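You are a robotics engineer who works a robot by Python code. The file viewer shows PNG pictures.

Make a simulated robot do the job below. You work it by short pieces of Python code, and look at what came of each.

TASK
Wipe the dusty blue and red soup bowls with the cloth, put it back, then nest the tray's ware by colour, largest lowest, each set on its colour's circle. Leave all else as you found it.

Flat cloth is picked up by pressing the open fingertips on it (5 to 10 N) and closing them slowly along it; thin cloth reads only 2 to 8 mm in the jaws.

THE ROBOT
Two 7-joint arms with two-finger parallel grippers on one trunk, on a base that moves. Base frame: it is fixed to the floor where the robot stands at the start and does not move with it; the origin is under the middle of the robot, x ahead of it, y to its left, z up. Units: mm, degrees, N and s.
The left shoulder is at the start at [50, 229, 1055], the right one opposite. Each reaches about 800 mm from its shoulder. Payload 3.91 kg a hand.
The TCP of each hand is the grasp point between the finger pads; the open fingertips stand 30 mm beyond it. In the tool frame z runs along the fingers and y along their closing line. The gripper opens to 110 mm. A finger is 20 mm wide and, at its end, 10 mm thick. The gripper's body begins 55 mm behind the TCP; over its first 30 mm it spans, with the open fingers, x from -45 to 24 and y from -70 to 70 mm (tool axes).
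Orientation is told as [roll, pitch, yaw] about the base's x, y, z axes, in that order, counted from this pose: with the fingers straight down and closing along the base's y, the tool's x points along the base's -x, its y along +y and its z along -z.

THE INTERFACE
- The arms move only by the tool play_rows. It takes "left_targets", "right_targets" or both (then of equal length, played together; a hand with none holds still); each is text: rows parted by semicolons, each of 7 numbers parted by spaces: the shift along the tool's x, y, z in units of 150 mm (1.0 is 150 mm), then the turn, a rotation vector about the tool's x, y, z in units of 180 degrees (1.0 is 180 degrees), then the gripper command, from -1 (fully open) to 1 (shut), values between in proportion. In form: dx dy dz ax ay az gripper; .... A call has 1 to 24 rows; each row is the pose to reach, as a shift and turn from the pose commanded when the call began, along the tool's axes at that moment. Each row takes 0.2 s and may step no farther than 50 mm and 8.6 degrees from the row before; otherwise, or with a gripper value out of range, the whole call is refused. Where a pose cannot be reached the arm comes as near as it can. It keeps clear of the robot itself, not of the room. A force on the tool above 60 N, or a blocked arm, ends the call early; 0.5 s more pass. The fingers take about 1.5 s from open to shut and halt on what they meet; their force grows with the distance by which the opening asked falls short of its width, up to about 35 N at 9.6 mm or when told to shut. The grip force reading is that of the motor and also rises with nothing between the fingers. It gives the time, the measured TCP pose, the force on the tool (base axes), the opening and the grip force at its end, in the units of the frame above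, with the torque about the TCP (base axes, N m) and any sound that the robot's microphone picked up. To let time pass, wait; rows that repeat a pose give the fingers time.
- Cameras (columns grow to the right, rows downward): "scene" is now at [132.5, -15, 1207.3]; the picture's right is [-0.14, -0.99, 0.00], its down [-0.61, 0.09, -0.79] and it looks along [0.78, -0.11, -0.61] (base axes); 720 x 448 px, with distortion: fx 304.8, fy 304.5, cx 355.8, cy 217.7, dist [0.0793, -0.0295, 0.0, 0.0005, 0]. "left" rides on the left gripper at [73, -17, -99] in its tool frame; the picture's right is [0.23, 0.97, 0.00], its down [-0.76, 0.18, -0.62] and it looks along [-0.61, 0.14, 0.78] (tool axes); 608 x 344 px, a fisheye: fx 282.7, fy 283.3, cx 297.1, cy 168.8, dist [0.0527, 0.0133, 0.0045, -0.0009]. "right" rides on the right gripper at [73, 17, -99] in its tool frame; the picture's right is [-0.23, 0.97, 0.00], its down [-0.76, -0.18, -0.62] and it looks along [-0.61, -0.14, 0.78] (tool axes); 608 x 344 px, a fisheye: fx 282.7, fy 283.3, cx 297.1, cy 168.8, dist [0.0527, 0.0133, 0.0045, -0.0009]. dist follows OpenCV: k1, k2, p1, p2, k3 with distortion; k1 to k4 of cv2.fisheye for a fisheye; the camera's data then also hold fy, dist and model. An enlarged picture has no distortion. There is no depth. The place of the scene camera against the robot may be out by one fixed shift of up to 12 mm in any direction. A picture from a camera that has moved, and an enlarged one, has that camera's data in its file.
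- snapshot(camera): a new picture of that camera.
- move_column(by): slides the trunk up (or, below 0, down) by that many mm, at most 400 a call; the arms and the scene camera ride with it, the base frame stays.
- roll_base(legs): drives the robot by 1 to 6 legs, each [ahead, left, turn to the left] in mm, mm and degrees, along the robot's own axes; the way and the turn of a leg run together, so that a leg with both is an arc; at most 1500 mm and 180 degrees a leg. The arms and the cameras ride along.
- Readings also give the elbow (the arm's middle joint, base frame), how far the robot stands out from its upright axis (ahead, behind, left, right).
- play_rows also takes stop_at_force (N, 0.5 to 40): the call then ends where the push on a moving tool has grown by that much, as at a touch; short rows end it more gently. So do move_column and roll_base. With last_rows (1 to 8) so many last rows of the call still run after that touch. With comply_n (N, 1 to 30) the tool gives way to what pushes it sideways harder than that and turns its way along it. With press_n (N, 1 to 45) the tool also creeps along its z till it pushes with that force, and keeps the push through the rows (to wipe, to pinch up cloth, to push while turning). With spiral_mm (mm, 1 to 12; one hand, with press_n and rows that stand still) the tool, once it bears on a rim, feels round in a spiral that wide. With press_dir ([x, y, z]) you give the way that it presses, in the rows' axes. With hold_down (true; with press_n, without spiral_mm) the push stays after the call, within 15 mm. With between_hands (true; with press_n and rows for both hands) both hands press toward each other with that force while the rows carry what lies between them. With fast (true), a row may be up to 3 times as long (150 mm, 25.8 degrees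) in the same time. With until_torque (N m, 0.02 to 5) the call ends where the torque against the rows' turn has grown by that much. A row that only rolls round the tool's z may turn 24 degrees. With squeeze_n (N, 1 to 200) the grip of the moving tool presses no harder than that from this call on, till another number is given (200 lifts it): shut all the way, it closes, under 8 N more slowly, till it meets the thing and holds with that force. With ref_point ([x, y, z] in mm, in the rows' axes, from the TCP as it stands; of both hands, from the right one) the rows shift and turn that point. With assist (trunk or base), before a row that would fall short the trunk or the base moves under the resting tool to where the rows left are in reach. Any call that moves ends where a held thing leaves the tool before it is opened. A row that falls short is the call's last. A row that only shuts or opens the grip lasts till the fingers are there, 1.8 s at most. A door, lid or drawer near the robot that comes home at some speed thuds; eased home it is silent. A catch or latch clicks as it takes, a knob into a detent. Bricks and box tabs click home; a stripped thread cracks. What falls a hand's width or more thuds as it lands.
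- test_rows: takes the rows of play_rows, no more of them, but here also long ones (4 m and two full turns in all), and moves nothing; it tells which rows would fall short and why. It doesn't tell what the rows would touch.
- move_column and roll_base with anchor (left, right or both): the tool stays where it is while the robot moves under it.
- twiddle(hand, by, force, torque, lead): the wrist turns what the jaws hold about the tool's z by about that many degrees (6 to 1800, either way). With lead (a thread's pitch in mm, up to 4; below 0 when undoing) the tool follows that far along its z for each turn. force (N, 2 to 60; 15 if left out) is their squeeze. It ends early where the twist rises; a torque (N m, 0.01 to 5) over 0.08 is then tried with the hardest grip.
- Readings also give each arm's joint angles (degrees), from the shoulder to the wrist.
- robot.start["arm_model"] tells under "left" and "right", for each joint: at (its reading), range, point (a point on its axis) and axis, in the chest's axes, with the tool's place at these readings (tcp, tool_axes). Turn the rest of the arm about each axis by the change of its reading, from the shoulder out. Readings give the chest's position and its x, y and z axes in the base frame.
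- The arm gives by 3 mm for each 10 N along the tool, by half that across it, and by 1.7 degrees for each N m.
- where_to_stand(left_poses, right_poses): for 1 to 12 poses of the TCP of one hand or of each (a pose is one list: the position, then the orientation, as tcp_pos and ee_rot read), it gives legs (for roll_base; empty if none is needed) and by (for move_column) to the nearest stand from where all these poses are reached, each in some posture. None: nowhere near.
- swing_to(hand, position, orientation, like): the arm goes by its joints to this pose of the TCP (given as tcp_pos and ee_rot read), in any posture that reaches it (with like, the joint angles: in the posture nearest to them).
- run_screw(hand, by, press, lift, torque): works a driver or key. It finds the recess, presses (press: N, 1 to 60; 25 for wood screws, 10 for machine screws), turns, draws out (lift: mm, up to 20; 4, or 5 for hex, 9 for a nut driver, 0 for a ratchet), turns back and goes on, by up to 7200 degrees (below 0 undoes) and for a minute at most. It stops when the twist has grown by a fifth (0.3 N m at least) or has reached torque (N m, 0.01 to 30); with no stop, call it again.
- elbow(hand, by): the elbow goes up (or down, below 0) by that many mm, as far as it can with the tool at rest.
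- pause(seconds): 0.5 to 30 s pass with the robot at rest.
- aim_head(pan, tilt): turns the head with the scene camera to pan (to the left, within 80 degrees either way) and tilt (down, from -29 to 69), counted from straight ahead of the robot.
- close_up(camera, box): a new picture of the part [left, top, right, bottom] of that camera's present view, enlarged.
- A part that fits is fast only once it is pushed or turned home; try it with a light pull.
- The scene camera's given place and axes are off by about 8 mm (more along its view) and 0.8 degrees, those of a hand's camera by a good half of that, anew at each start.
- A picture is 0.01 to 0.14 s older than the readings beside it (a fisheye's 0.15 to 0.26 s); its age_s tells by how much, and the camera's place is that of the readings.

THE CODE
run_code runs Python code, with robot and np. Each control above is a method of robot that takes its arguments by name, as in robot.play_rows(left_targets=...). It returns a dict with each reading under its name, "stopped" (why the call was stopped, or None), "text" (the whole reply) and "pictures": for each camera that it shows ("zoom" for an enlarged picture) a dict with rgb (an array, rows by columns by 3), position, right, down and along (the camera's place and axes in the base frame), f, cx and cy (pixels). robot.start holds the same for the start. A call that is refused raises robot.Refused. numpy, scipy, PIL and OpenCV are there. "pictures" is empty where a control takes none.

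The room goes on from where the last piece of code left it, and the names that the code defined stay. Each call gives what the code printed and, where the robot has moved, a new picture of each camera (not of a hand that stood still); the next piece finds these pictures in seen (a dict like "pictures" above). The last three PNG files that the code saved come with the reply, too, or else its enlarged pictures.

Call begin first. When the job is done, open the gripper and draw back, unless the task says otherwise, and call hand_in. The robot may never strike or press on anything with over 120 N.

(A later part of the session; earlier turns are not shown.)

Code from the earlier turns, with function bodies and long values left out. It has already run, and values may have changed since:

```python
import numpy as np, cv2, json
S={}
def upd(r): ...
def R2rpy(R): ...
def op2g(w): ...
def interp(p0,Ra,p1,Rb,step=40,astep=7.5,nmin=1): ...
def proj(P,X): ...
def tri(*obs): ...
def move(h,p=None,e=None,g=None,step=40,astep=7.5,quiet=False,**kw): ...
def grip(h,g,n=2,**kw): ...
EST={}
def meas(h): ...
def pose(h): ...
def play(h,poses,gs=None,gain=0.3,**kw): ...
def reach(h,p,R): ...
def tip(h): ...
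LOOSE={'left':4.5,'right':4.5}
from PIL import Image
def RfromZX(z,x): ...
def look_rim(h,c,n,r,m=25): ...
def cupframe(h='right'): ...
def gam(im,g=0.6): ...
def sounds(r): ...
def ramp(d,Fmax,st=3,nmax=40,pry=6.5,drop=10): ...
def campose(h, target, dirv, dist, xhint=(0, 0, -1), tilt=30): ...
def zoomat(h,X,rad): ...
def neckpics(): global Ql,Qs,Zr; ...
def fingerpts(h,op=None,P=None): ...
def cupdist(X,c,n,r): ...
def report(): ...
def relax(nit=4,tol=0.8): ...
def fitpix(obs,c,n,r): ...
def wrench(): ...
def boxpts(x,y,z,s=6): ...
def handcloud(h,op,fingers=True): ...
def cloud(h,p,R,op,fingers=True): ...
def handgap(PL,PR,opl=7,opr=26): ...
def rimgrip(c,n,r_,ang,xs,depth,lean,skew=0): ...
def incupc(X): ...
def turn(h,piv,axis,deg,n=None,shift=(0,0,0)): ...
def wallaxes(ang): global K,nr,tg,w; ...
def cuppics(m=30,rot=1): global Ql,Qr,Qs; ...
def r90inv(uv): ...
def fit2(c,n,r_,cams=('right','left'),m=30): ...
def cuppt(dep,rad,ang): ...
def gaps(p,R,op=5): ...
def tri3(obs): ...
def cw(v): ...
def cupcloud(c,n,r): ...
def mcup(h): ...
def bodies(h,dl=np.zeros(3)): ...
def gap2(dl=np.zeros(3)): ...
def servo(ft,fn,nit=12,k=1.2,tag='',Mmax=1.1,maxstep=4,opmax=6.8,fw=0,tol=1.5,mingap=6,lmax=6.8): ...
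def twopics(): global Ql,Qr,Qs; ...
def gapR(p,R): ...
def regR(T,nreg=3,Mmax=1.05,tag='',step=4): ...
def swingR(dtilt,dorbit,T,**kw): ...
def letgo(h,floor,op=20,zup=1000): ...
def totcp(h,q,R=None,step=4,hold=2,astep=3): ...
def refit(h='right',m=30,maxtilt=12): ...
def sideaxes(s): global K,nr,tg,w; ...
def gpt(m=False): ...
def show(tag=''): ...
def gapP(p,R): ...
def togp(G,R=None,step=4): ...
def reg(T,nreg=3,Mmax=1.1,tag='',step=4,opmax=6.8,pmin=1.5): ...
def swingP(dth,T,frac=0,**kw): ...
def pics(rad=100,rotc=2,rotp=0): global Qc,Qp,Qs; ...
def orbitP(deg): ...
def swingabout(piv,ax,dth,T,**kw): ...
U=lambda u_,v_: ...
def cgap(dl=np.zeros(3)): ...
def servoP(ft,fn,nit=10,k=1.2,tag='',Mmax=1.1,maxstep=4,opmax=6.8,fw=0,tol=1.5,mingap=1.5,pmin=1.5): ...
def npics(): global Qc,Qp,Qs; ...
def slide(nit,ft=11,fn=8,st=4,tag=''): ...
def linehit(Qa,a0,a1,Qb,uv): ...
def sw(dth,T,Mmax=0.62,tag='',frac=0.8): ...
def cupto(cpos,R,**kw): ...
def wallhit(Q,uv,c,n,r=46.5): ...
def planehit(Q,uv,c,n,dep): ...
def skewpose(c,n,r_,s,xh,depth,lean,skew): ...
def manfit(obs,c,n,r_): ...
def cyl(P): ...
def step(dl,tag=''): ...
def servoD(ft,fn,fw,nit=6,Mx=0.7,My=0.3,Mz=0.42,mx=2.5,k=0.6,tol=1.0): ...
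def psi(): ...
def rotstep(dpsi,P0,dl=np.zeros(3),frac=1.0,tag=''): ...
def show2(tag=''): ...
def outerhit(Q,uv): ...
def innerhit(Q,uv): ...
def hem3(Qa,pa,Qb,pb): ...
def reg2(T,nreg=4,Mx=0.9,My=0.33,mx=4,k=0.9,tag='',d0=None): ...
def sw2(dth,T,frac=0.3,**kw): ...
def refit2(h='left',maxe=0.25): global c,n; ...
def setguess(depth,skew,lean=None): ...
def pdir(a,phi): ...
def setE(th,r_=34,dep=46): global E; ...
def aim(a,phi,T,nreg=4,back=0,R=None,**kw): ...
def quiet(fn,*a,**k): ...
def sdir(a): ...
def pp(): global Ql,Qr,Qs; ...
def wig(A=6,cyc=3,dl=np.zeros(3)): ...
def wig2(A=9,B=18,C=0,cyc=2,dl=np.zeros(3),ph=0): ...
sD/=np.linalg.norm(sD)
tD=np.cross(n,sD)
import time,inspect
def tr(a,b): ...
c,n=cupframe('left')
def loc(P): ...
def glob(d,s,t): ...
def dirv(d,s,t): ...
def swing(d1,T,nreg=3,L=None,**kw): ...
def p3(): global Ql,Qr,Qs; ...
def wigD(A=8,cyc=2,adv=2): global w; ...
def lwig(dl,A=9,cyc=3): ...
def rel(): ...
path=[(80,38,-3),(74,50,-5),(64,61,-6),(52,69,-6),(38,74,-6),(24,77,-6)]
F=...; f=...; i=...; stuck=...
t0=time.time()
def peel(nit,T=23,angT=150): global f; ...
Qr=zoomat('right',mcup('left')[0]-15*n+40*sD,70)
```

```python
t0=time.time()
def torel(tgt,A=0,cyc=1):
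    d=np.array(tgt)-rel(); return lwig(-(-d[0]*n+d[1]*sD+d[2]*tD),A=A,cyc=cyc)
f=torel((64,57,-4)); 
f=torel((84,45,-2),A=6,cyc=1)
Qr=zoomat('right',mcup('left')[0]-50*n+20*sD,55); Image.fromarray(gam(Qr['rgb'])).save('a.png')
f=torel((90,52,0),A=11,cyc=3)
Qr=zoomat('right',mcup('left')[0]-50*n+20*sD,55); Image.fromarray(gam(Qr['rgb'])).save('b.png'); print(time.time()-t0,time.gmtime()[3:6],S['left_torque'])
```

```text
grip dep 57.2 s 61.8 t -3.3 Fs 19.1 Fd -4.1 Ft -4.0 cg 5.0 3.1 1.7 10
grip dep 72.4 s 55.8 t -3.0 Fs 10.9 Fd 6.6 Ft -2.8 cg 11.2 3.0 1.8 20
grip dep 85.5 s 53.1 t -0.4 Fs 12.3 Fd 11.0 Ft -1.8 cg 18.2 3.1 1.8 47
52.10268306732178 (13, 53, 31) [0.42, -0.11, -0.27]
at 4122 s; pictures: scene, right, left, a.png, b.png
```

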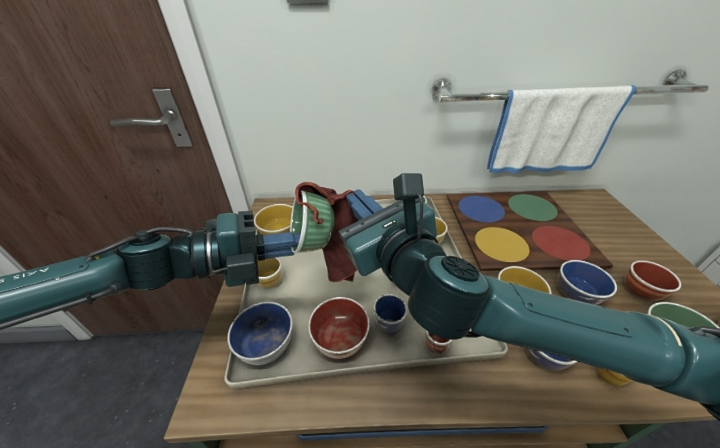

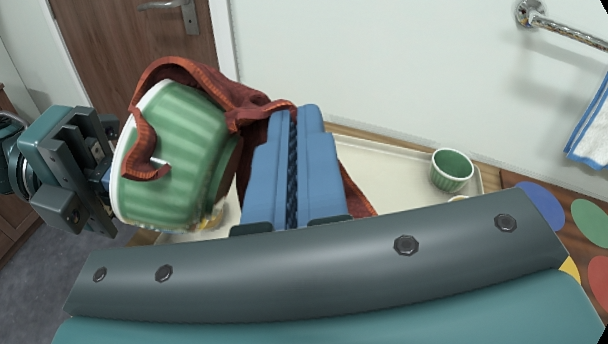

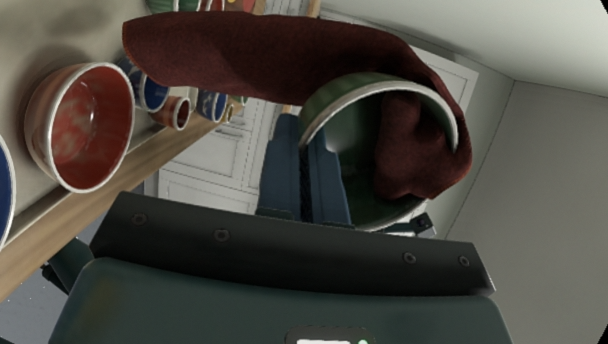

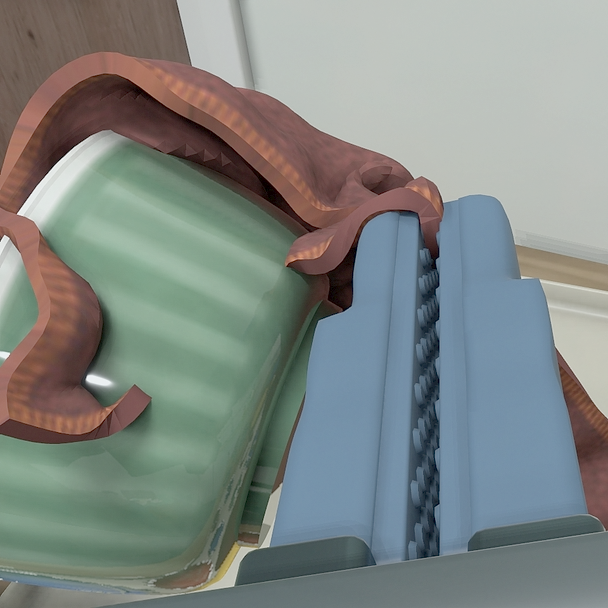

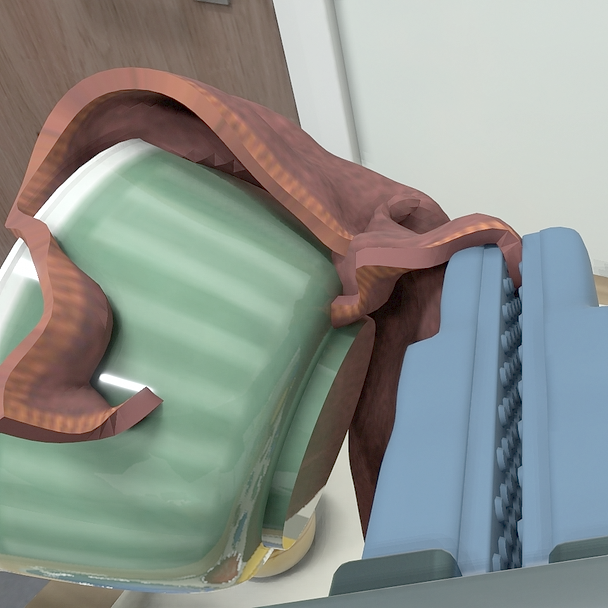

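```python
t0=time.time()
f=torel((78,42,0),A=0,cyc=0)
p,R=meas('right'); EST['right']=(p,R); g=op2g(30)
play('right',[(p,R)]*2+[(p-R[:,2]*d,R) for d in (15,35,55,55)],[g]*6,gain=0)
LOOSE['left']=7;LOOSE['right']=4.5;EST['left']=meas('left');EST['right']=meas('right')
c,n=cupframe('left'); print(c,n)
z=tD*np.cos(np.radians(25))-sD*np.sin(np.radians(25)); Rg=RfromZX(z,n)
G=glob(-12,50,-10); p=G-z*75
p0,R_=pose('right'); print(p0,p,reach('right',p,Rg))
move('right',p,Rg); print(S['right_joint angles'],cgap(),gap2())
Qs=zoomat('scene',G,60); Image.fromarray(gam(Qs['rgb'])).save('a.png')
Qr=zoomat('right',G,55); Image.fromarray(gam(Qr['rgb'])).save('b.png')
Ql=zoomat('left',G,55); Image.fromarray(gam(Ql['rgb'])).save('c.png')
print([np.round(proj(Q,G)) for Q in (Qs,Qr,Ql)],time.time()-t0,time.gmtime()[3:6])
```

```text
grip dep 82.0 s 50.0 t -0.6 Fs 12.3 Fd 11.0 Ft -1.8 cg 14.8 3.0 1.7 6
[ 656.29    7.13 1031.11] [-0.16  0.94  0.3 ]
[ 600.2 -117.4 1058.5] [ 585.35  -18.47 1116.06] 308.0914861854538
right p=[599.4, -108.7, 1061.4] rot=[64.0, 71.7, -95.2] F=[0.0, 0.4, -0.3] open=29.7 gf=0.1
  !! SHORT by 106.4 mm 56.6 deg ['right hand out of reach, approached as far as the arm can: row 1 (row 1: joint 5 at its end (1 is at the shoulder); short by 4.0 mm and 2.0 degrees)', "right joints allow a turn about the tool's z of: [130.0, -240.0]"]
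[42.4, 33.7, -68.1, 135.9, 163.7, 69.3, 47.9] 21.205727802305823 40.13913602684145
[array([[363., 228.]]), array([[321., 257.]]), array([[283., 292.]])] 35.89917302131653 (13, 54, 38)
at 4129 s; pictures: scene, right, left, a.png, b.png, c.png
```

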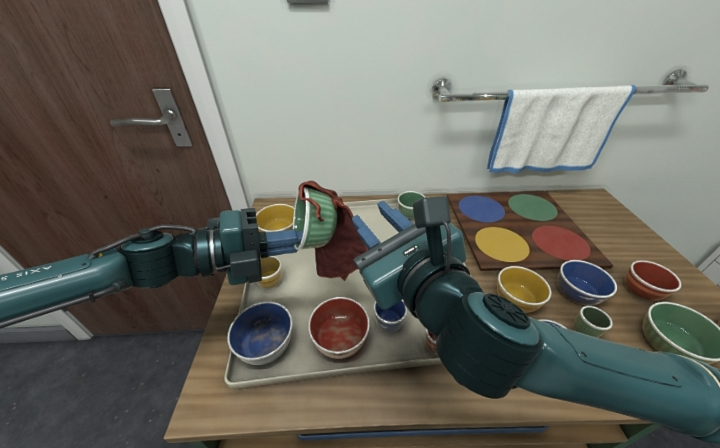

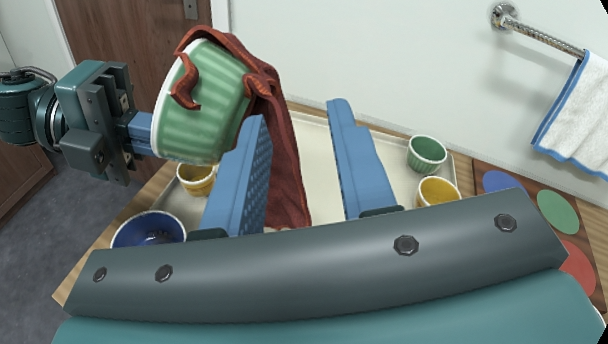

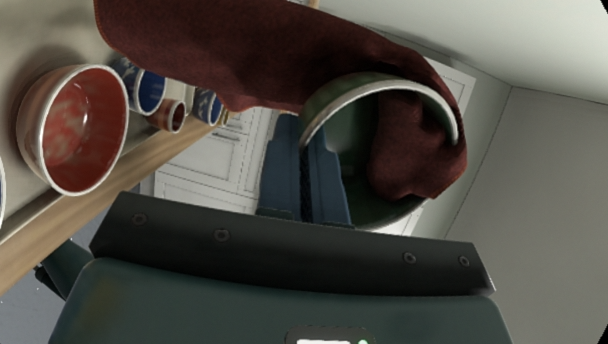

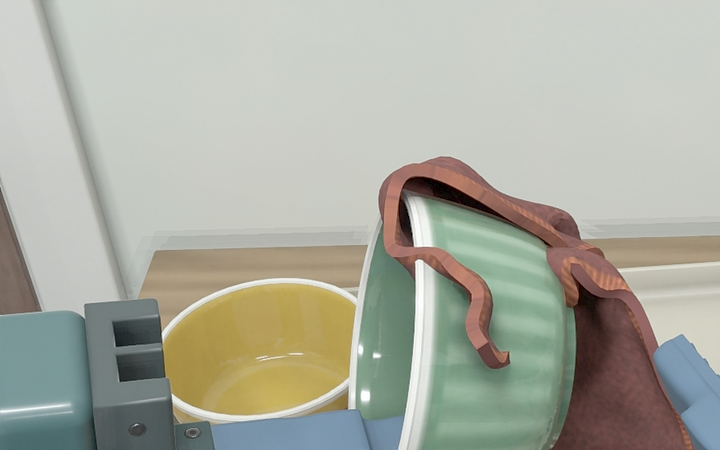

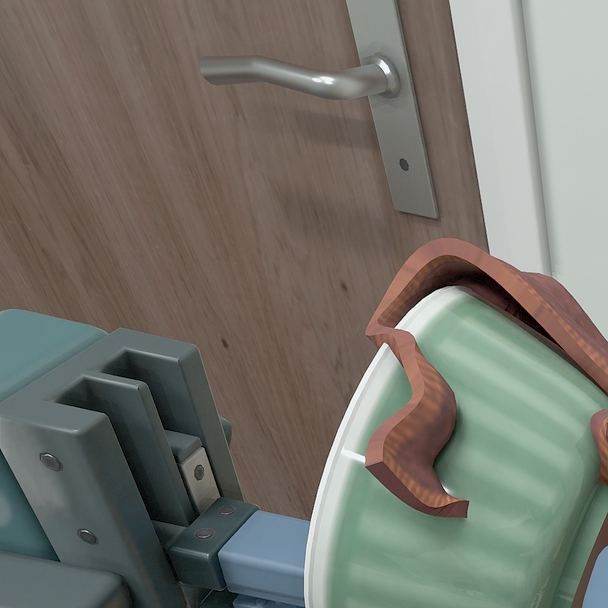

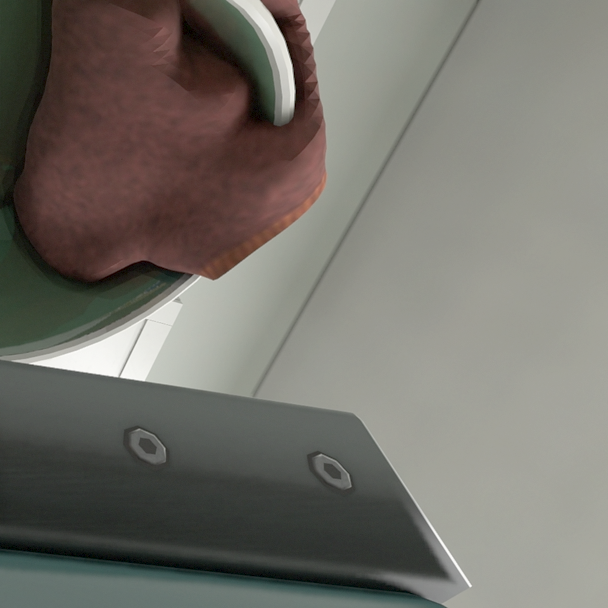

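```python
t0=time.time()
EST['right']=meas('right'); p,R=pose('right')
r=play('right',[(p+np.array([5,-d,-d*0.1]),R) for d in (25,65,105,145,160)],gain=0); print([l for l in r['text'].split('\n') if 'out of reach' in l]); EST['right']=meas('right'); print(pose('right')[0])
a=-52; s=sdir(a); z=-s*np.cos(np.radians(6))+n*np.sin(np.radians(6)); y=n-z*(n@z); y/=np.linalg.norm(y); Rg=np.stack([np.cross(y,z),y,z],1)
if pose('right')[0][1]<-200:
    r=upd(robot.swing_to(hand='right',position=[590,-250,1120],orientation=list(map(float,R2rpy(Rg))),like=[80,35,-75,115,52,-70,94])); EST['right']=meas('right'); print(r['stopped'],S['right_joint angles'])
    G=c-20*n+s*72; p=G-30*z
    move('right',p+np.array([-10,-30,15]),Rg,g=op2g(24)); move('right',p,Rg); print(cgap(),cyl(tip('right')))
    Qr=zoomat('right',c-20*n+s*50,50); Image.fromarray(gam(Qr['rgb'])).save('b.png')
print(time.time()-t0,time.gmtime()[3:6])
```

```text
[]
[ 605.7 -268.5 1048.1]
None [88.7, 71.3, -78.0, 136.4, 65.5, -52.6, 66.8]
right p=[576.7, -77.1, 1102.8] rot=[31.2, -46.5, -9.5] F=[-0.2, -0.9, 0.1] open=23.9 gf=0.2
right p=[585.7, -47.0, 1085.1] rot=[31.2, -46.5, -9.4] F=[0.1, -0.8, 0.3] open=23.9 gf=0.1
23.811092348769318 dep 20.0 r 71.8 az -53
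19.86944603919983 (13, 55, 26)
at 4137 s; pictures: scene, right, b.png
```

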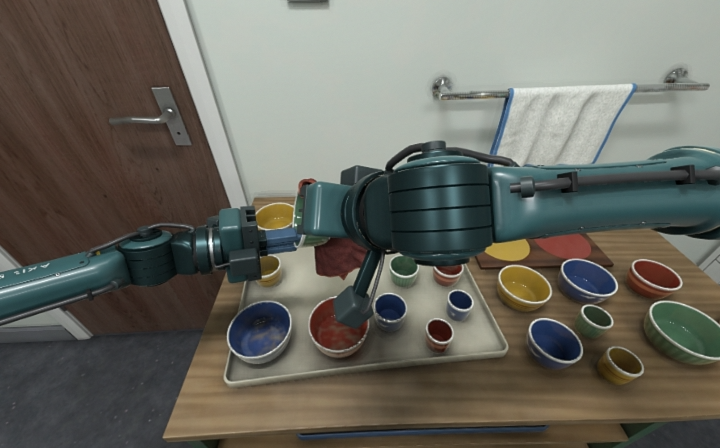

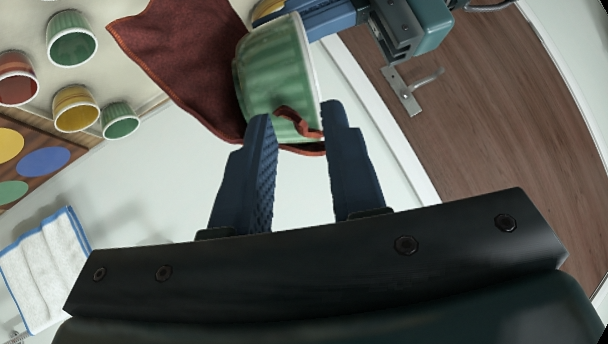

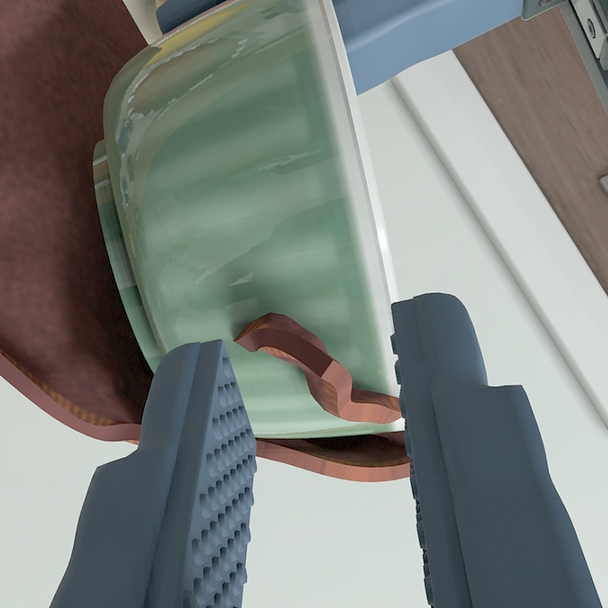

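```python
t0=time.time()
GP=np.array([0,0,27.])
p,R=pose('right')
r=play('right',[(p+R[:,2]*d+n*1.5,R) for d in (8,15,20,23,24.5)],gain=0,stop_at_force=3); print(r['stopped'],cyl(tip('right')),cgap())
r=grip('right',1.0,n=2,squeeze_n=35); print(S['right_opening'],S['right_grasp_force'])
LOOSE['left']=60;LOOSE['right']=60
def rwig(dl,A=5,cyc=1,wv=None):
    p,R=pose('right'); seq=[0.5]+[1,1,0,-1,-1,0]*cyc+[0,0,0]
    wv=tD if wv is None else wv
    r=play('right',[(p+wv*A*s+dl*min(1,(i+1)/(len(seq)-2)),R) for i,s in enumerate(seq)],gain=0)
    if r['stopped'] or 'out of reach' in r['text']: print('STOP/SHORT',[l for l in r['text'].split('\n') if 'out of reach' in l]); EST['right']=meas('right')
    f=np.array(S.get('left_mean force',S['left_force']))+[0,0,0.9]
    print('rel',rel().round(1),'Fs %.1f Fd %.1f Ft %.1f'%(f@sD,-f@n,f@tD),'cg %.1f gap %.0f'%(cgap(),gap2()),S['left_opening'],S['right_opening'],np.round(meas('left')[1].T@S['left_torque'],2),'%.0f'%(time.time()-t0)); return f
wv=sdir(38)
if S['right_grasp_force']>20 and S['right_opening']>1.2:
    for dl in (s*4+n*8,s*1+n*10+wv*2,n*10+wv*3,n*10-s*5+wv*4):
        f=rwig(dl,4,1,wv)
        if np.linalg.norm(f)>9: break
Qr=zoomat('right',c-10*n+s*45,65); Image.fromarray(gam(Qr['rgb'])).save('b.png')
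print(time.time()-t0,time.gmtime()[3:6])
```

```text
None dep 16.1 r 47.5 az -53 0.568838272650992
2.2 34.7
rel [  9.8  33.5 -47. ] Fs 0.9 Fd 0.4 Ft -0.9 cg 6.9 gap 7 3.0 2.2 [ 0.05  0.02 -0.03] 15
rel [  0.1  36.3 -45. ] Fs -0.4 Fd -0.4 Ft -1.4 cg 5.9 gap 6 3.0 2.2 [ 0.   -0.04  0.07] 23
rel [ -9.1  37.  -41.4] Fs -0.0 Fd -4.2 Ft -3.1 cg 2.9 gap 3 3.0 2.2 [-0.32 -0.14  0.12] 32
rel [-12.9  38.2 -34.5] Fs 0.1 Fd -7.6 Ft -2.8 cg 1.1 gap 1 3.0 2.2 [-0.54 -0.24  0.09] 39
43.44333243370056 (13, 56, 24)
at 4148 s; pictures: scene, right, b.png
```

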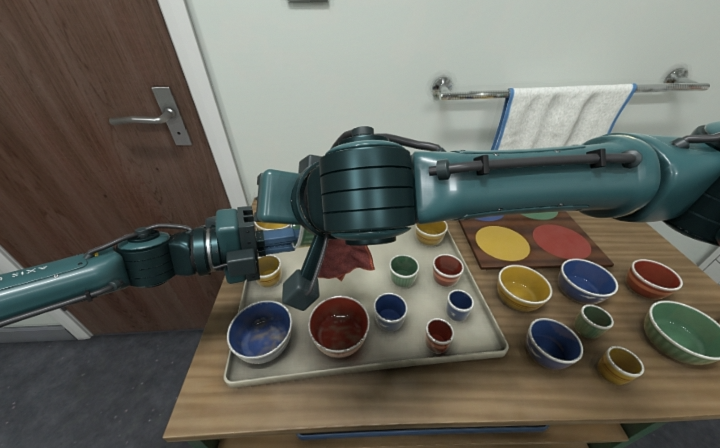

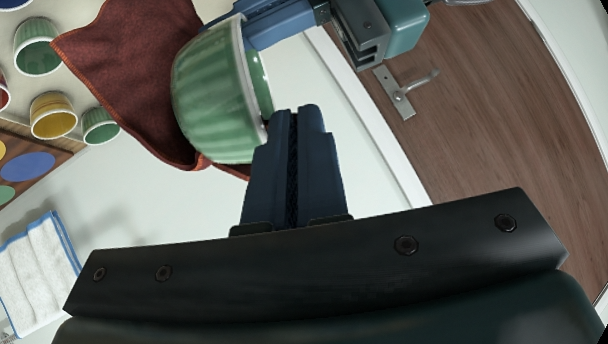

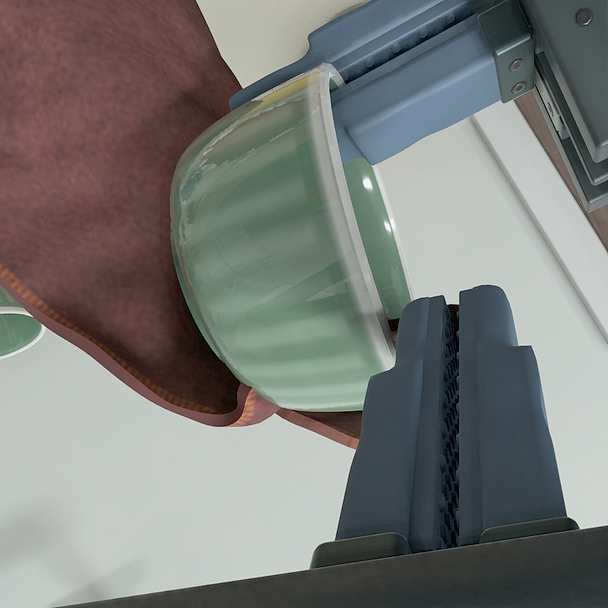

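```python
t0=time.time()
def rtorel(tgt,A=6,cyc=1):
    d=np.array(tgt)-rel(); return rwig(-d[0]*n+d[1]*sD+d[2]*tD,A,cyc,tD)
f=rtorel((-19,36,-20),4,1)
for tgt in ((-27,34,-8),(-36,34,-4),(-46,36,-2)):
    if np.linalg.norm(f)>12 or gap2()<1: break
    f=rtorel(tgt,7,2)
Ql=look_rim('left',*cupframe('left'),46.5,m=45); Image.fromarray(gam(np.ascontiguousarray(np.rot90(Ql['rgb'],1)))).save('c.png')
Qr=zoomat('right',c-10*n+sD*35,70); Image.fromarray(gam(Qr['rgb'])).save('b.png')
print(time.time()-t0,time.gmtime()[3:6])
```

```text
rel [-16.5  34.8 -21. ] Fs -0.6 Fd -10.5 Ft -1.1 cg 3.3 gap 2 3.0 2.0 [-0.7  -0.15 -0.03] 6
rel [-19.3  32.6 -10.7] Fs -1.6 Fd -15.5 Ft 1.3 cg 0.6 gap 3 3.2 2.0 [-1.05 -0.07 -0.26] 16
24.135536670684814 (13, 56, 59)
at 4154 s; pictures: scene, right, left, c.png, b.png
```

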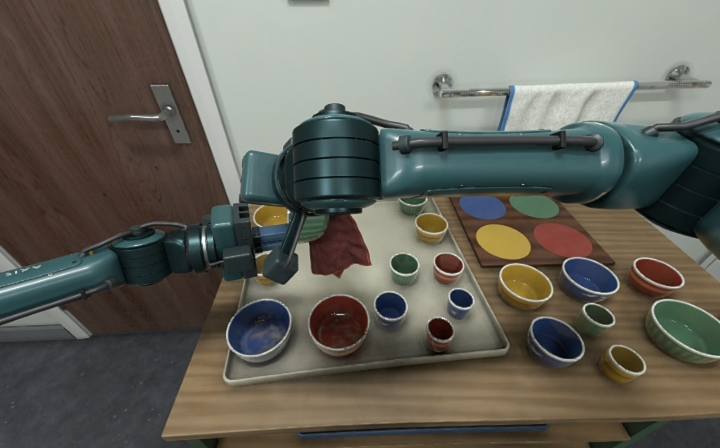

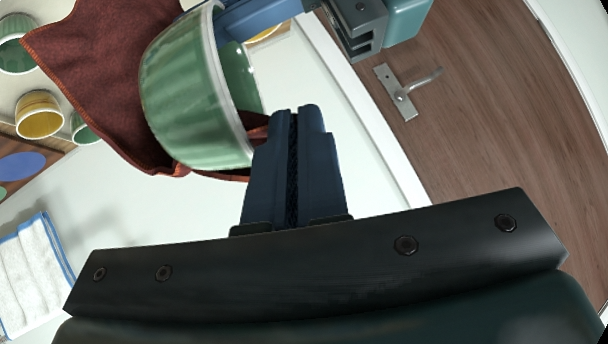

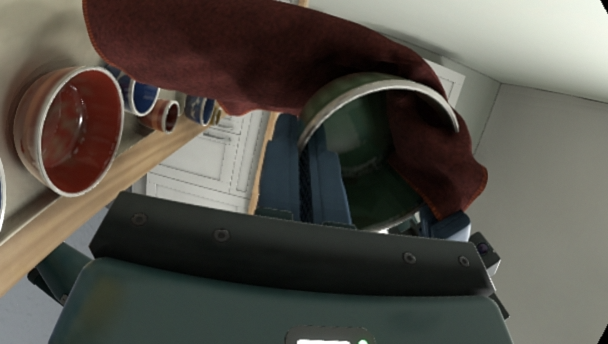

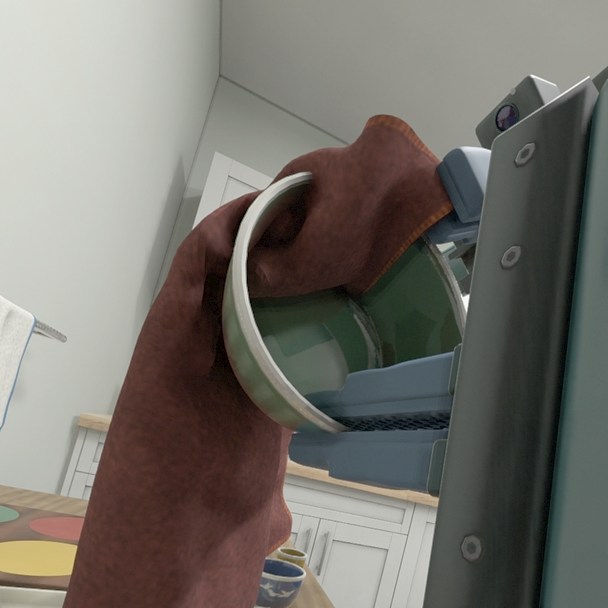

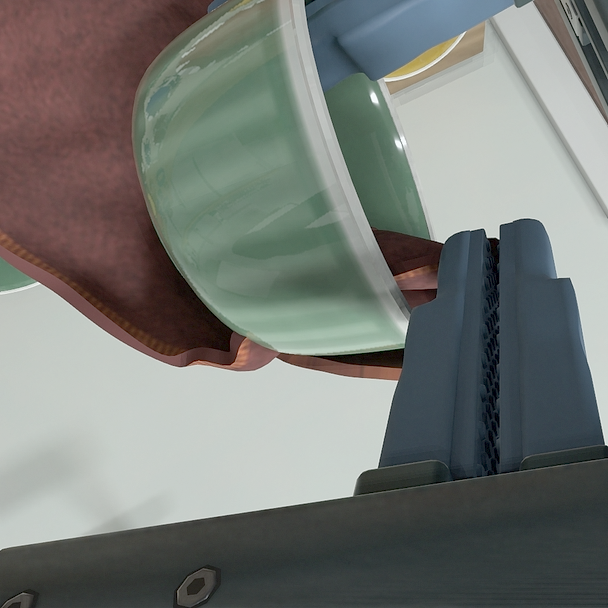

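```python
t0=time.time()
f=rwig(sD*16+n*0+tD*6,14,2,tD)
for i in range(5):
    F=np.linalg.norm(f); 
    if S['left_opening']>6.3 or S['right_opening']<1.2: print('limit'); break
    d=f/F if F>4 else n
    f=rwig(d*np.clip((15-F)*1.3,0,14)+(sD*3 if rel()[1]<55 else 0),17,2,tD)
Ql=look_rim('left',*cupframe('left'),46.5,m=45); Image.fromarray(gam(np.ascontiguousarray(np.rot90(Ql['rgb'],1)))).save('c.png')
Qr=zoomat('right',c-10*n+sD*35,70); Image.fromarray(gam(Qr['rgb'])).save('b.png')
print(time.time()-t0,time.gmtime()[3:6])
```

```text
rel [-20.5  46.9  -6.3] Fs 1.0 Fd -13.6 Ft 1.7 cg 6.6 gap 6 3.7 2.0 [-1.09 -0.02 -0.25] 12
rel [-22.8  48.5  -5.2] Fs 1.4 Fd -14.3 Ft 1.5 cg 8.3 gap 8 4.0 2.0 [-1.15 -0.04 -0.28] 25
rel [-23.1  50.8  -4.8] Fs 2.9 Fd -14.4 Ft 0.7 cg 9.2 gap 9 3.4 2.0 [-1.1   0.01 -0.27] 39
rel [-24.3  53.2  -3.8] Fs 3.2 Fd -13.6 Ft 1.9 cg 10.3 gap 10 3.5 2.0 [-1.09  0.   -0.24] 53
rel [-25.   54.8  -4.3] Fs 4.2 Fd -14.3 Ft 1.4 cg 11.0 gap 11 3.5 2.0 [-1.14  0.01 -0.27] 70
rel [-24.6  57.1  -4.9] Fs 5.9 Fd -14.9 Ft 1.5 cg 10.5 gap 10 3.5 2.1 [-1.2  -0.02 -0.32] 86
98.91691160202026 (13, 58, 54)
at 4175 s; pictures: scene, right, left, c.png, b.png
```

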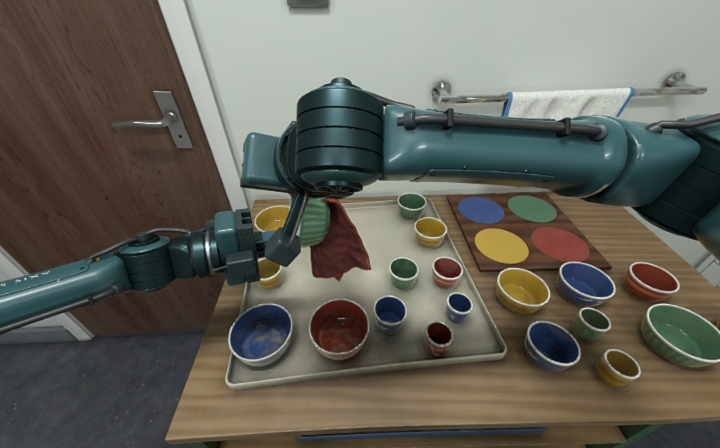

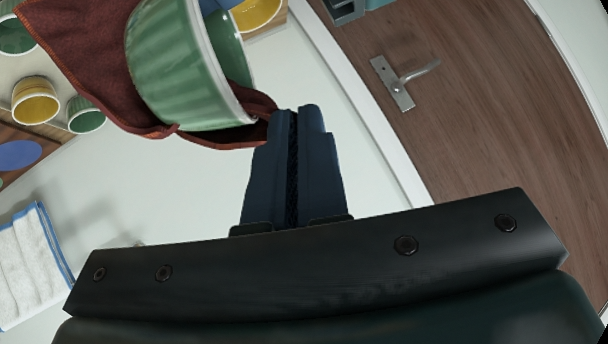

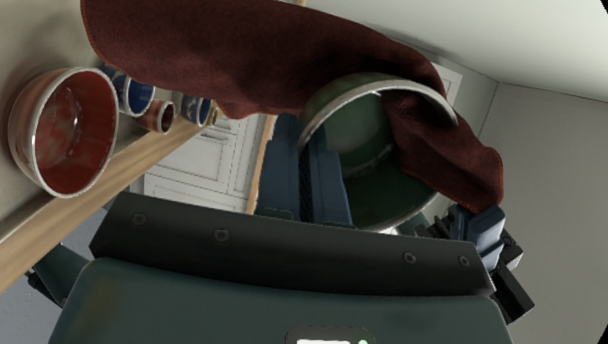

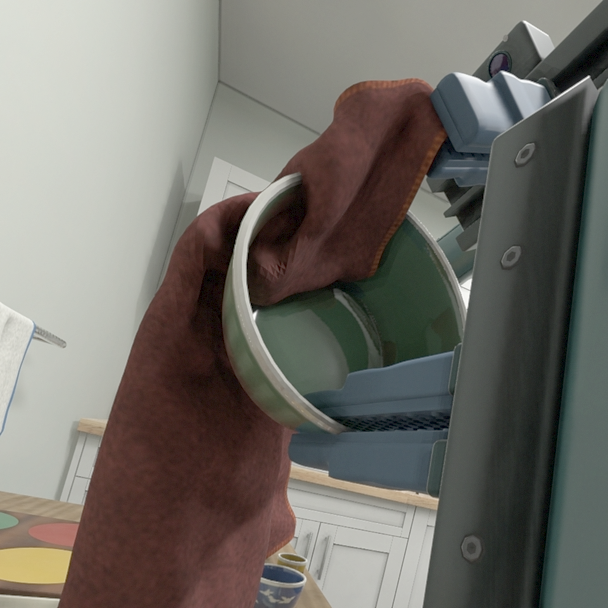

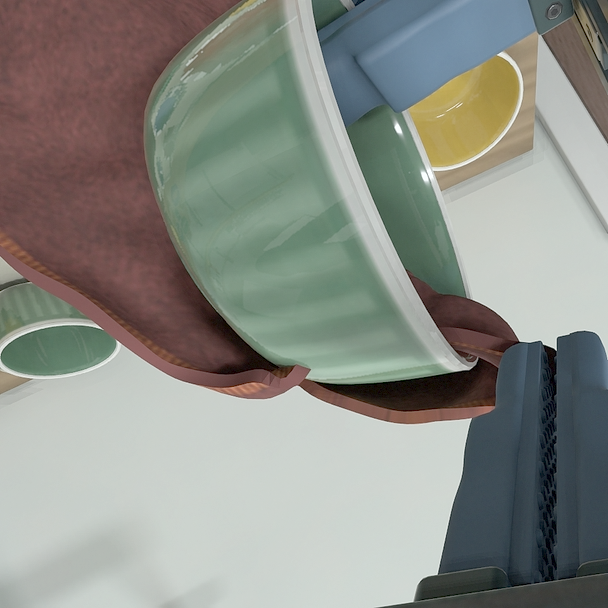

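```python
t0=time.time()
p,R=pose('right'); g=op2g(40); p1=p-n*11-sD*5
play('right',[(p1,R)]*2+[(p1,R)]*2+[(p1-R[:,2]*d,R) for d in (15,35,45,45)],[1,1]+[g]*6,gain=0)
LOOSE['left']=7;LOOSE['right']=4.5;EST['left']=meas('left');EST['right']=meas('right')
c,n=cupframe('left')
z=sdir(125); Rg=RfromZX(z,n); G=c+14*n+sdir(35)*48
move('right',G-z*(30+62),Rg); print(S['right_joint angles'],cgap(),gap2())
Ql=look_rim('left',*cupframe('left'),46.5,m=55); Image.fromarray(gam(Ql['rgb'])).save('c.png')
Qr=zoomat('right',G-z*20,55); Image.fromarray(gam(Qr['rgb'])).save('b.png')
print([np.round(proj(Q,G)) for Q in (Qr,Ql)],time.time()-t0,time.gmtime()[3:6])
```

```text
right p=[615.6, -14.1, 1124.4] rot=[52.2, 17.0, -81.0] F=[0.2, 0.5, -0.4] open=40.2 gf=0.1
[64.4, 6.0, -59.2, 117.9, 24.6, -99.5, 164.3] 15.174659912530284 22.656104617156508
[array([[304., 275.]]), array([[453., 326.]])] 27.77078413963318 (14, 0, 5)
at 4181 s; pictures: scene, right, left, c.png, b.png
```

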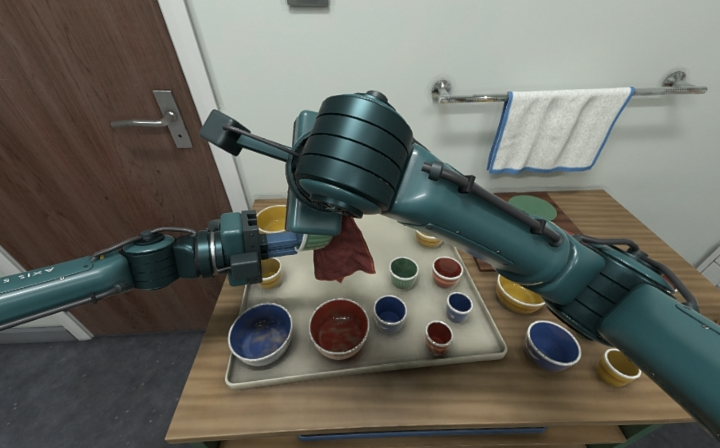

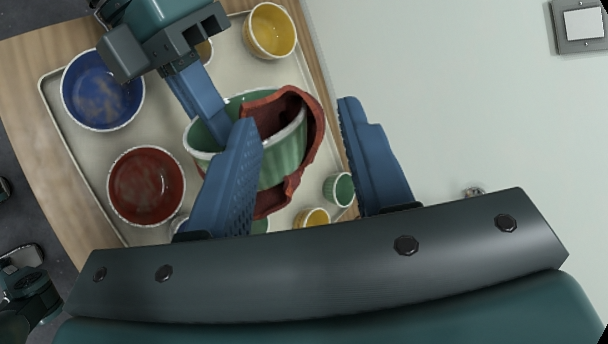

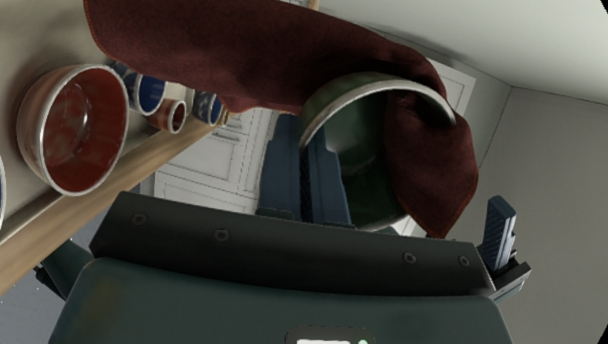

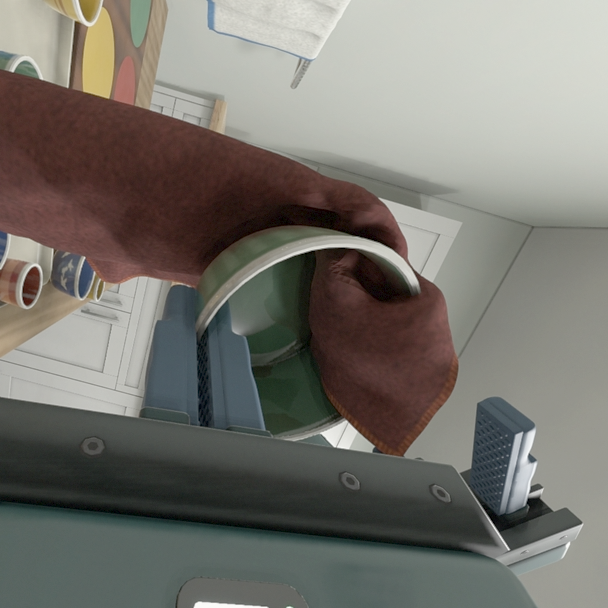

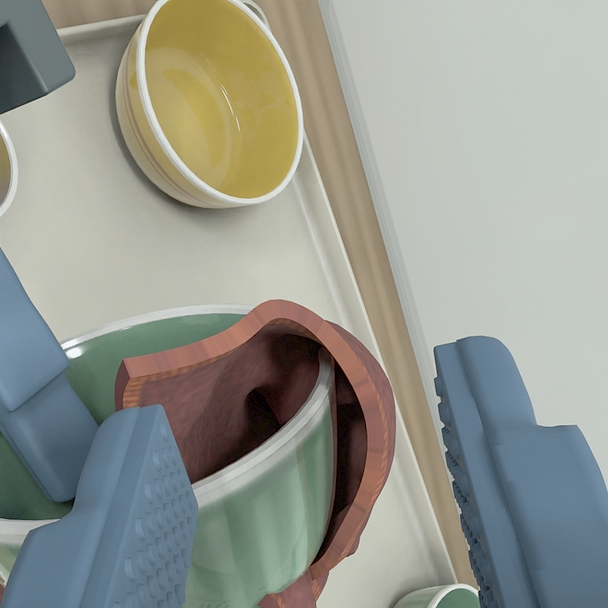

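```python
t0=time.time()
for nm,a,b in (('D',(125,372),(398,455)),('apex',(275,312),(452,385)),('n',(225,345),(428,422)),('o',(340,345),(458,362))):
    P,e=tri((Qr,*a),(Ql,*b)); print(nm,cyl(P),loc(P),e)
p,R=pose('right'); z=R[:,2]
G=c+12.0*n+sdir(35)*46+z*2
g=op2g(40)
ps=interp(p,R,G-30*z,R,step=10)
r=play('right',ps+[ps[-1]],[g]*(len(ps)+1),gain=0); print(r['stopped'],S['right_force'],cgap(),gap2())
Qr=zoomat('right',G-z*10,45); Image.fromarray(gam(Qr['rgb'])).save('a.png')
grip('right',1.0,n=2,squeeze_n=35); print(S['right_opening'],S['right_grasp_force'],S['right_force'])
Qr=zoomat('right',G-z*10,45); Image.fromarray(gam(Qr['rgb'])).save('b.png')
print(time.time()-t0,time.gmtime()[3:6])
```

```text
D dep -22.0 r 52.4 az -33 [-22.   43.7 -29. ] [0.3, 0.3]
apex dep -17.7 r 50.7 az 5 [-17.7  50.4   4.7] [1.0, 1.0]
n dep -19.1 r 52.9 az -14 [-19.1  51.3 -12.7] [0.1, 0.1]
o dep -8.7 r 60.1 az 10 [-8.7 59.3  9.9] [0.5, 0.5]
None [0.2, -0.8, 0.4] -1.612873479051078 1.2384387364920628
4.4 35.1 [-1.7, 1.0, 0.5]
19.954249382019043 (14, 0, 39)
at 4184 s; pictures: scene, right, a.png, b.png
```

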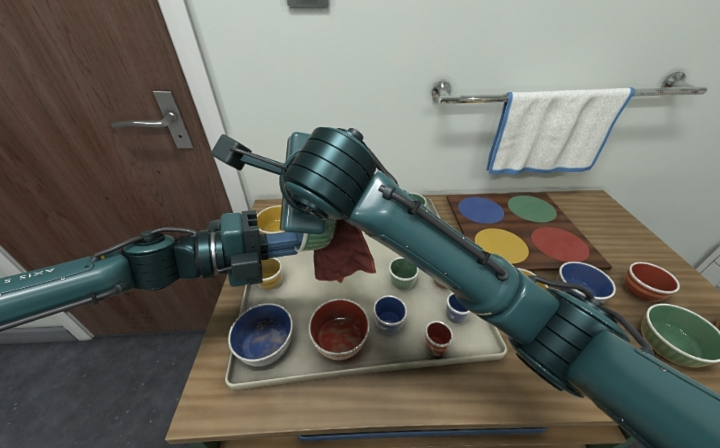

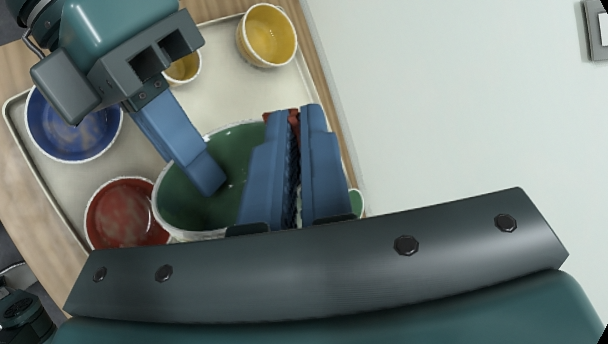

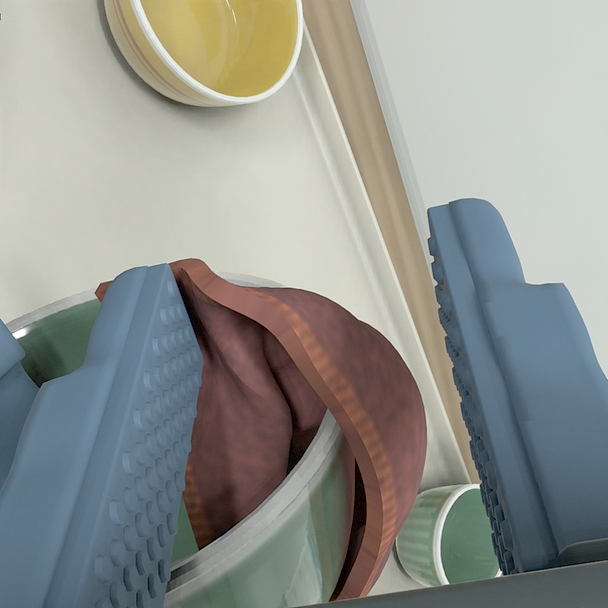

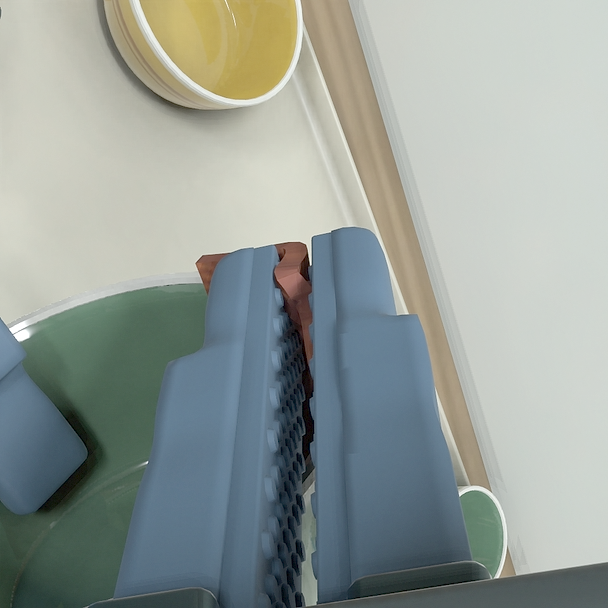

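```python
t0=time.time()
GP=np.array([0,0,15.]); LOOSE['left']=60;LOOSE['right']=60
print(rel())
wv=sdir(115)
f=rwig(n*12+sD*3,8,1,wv)
for i in range(6):
    F=np.linalg.norm(f); 
    if S['left_opening']>6.3 or S['right_opening']<1.2: print('limit'); break
    f=rwig(n*np.clip((15.5-F)*1.3,0,16)+(sD*2 if rel()[1]<50 else 0),14,2,wv)
    if rel()[0]<-85: break
Ql=look_rim('left',*cupframe('left'),46.5,m=55); Image.fromarray(gam(Ql['rgb'])).save('c.png')
print(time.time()-t0,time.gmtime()[3:6])
```

```text
[-8.74 42.77 15.01]
rel [-20.   45.9  16.8] Fs 1.2 Fd -3.8 Ft 1.5 cg 8.5 gap 9 2.7 4.4 [-0.24  0.1  -0.1 ] 11
rel [-27.8  46.   13.4] Fs 2.8 Fd -11.8 Ft 2.4 cg 15.0 gap 16 2.7 4.4 [-0.83  0.3  -0.17] 28
rel [-26.5  45.3  13.1] Fs 3.2 Fd -13.1 Ft 2.7 cg 13.5 gap 14 2.7 4.4 [-0.96  0.32 -0.17] 42
rel [-28.4  47.2  13.2] Fs 3.8 Fd -14.9 Ft 2.4 cg 15.2 gap 16 2.8 4.4 [-1.01  0.35 -0.14] 60
rel [-27.9  47.8  12.9] Fs 4.1 Fd -15.2 Ft 2.7 cg 14.9 gap 16 2.7 4.4 [-1.04  0.35 -0.16] 81
rel [-27.6  47.6  12.9] Fs 4.9 Fd -15.0 Ft 2.9 cg 14.6 gap 15 2.7 4.4 [-1.05  0.33 -0.17] 100
rel [-28.4  50.9  14. ] Fs 6.1 Fd -15.0 Ft 2.7 cg 15.3 gap 16 2.7 4.4 [-1.05  0.36 -0.14] 120
126.34965109825134 (14, 2, 59)
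at 4207 s; pictures: scene, right, left, c.png
```

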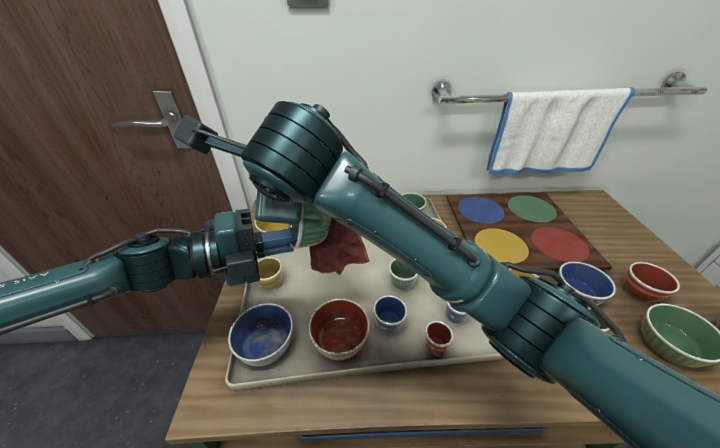

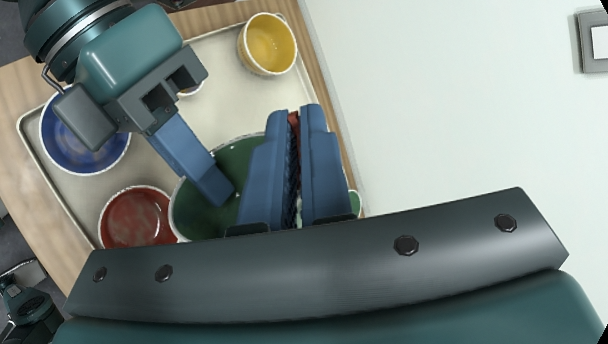

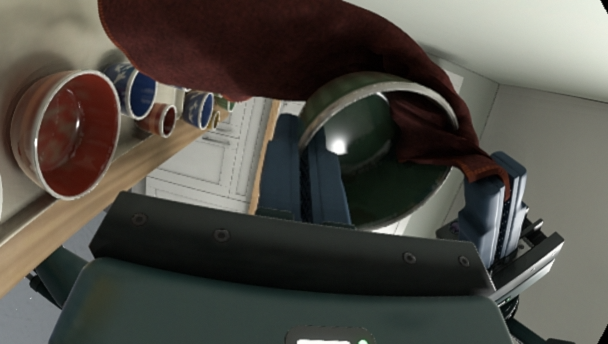

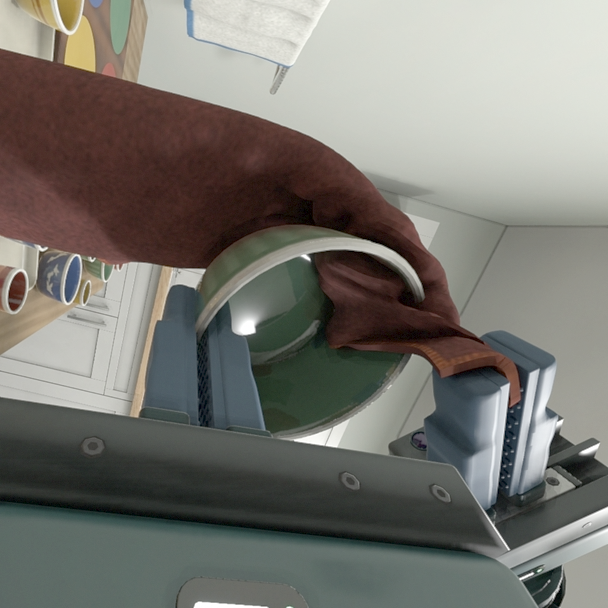

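```python
t0=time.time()
def rock(adv,amp=45,cyc=2,L=30,lat=0):
    p,R=pose('right'); u=sdir(20); v=sdir(110); ps=[]
    seq=[-0.6,-1,-1,-0.4,0.4,1,1,0.4,0]*cyc; seq=seq[:-1]+[0,0,0]
    for i,q in enumerate(seq):
        a=np.radians(amp*q); ps.append((p+n*(L*(np.cos(a)-1)+adv*min(1,(i+1)/4))+u*L*np.sin(a)+v*lat*np.sin(i*2*np.pi/9),R))
    r=play('right',ps,gain=0)
    if r['stopped'] or 'out of reach' in r['text']: print('STOP/SHORT',r['stopped'],[l for l in r['text'].split('\n') if 'out of reach' in l]); EST['right']=meas('right')
    f=np.array(S.get('left_mean force',S['left_force']))+[0,0,0.9]
    print('rel',rel().round(1),'Fs %.1f Fd %.1f Ft %.1f'%(f@sD,-f@n,f@tD),'cg %.1f gap %.0f'%(cgap(),gap2()),S['left_opening'],S['right_opening'],np.round(meas('left')[1].T@S['left_torque'],2),'%.0f'%(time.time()-t0)); return f
f=rwig(-sD*6-tD*3+n*2,0,0)
for i in range(4):
    F=np.linalg.norm(f)
    if S['left_opening']>6.6 or S['right_opening']<1.2: print('limit'); break
    f=rock(np.clip((18-F)*1.2,0,14),amp=48,L=-rel()[0]+4,lat=5)
    if rel()[0]<-85: break
Ql=look_rim('left',*cupframe('left'),46.5,m=30); Image.fromarray(gam(Ql['rgb'])).save('c.png')
print(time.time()-t0,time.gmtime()[3:6])
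```

```text
rel [-29.2  46.8  10.7] Fs 3.6 Fd -15.7 Ft 2.0 cg 16.1 gap 17 2.7 4.4 [-1.1   0.36 -0.1 ] 8
rel [-29.8  47.7  13.8] Fs 3.6 Fd -15.7 Ft 2.0 cg 16.6 gap 17 3.1 4.4 [-1.16  0.38 -0.17] 26
rel [-31.9  45.6  15.4] Fs 3.6 Fd -15.7 Ft 2.0 cg 18.5 gap 19 3.4 4.4 [-1.17  0.43 -0.35] 44
rel [-33.7  44.5  16.4] Fs 3.6 Fd -15.7 Ft 2.0 cg 19.9 gap 21 4.0 4.4 [-1.22  0.43 -0.41] 61
rel [-35.   45.1  18.3] Fs 3.6 Fd -15.7 Ft 2.0 cg 21.2 gap 22 3.9 4.4 [-1.24  0.46 -0.52] 79
84.40137028694153 (14, 4, 52)
at 4227 s; pictures: scene, right, left, c.png
```

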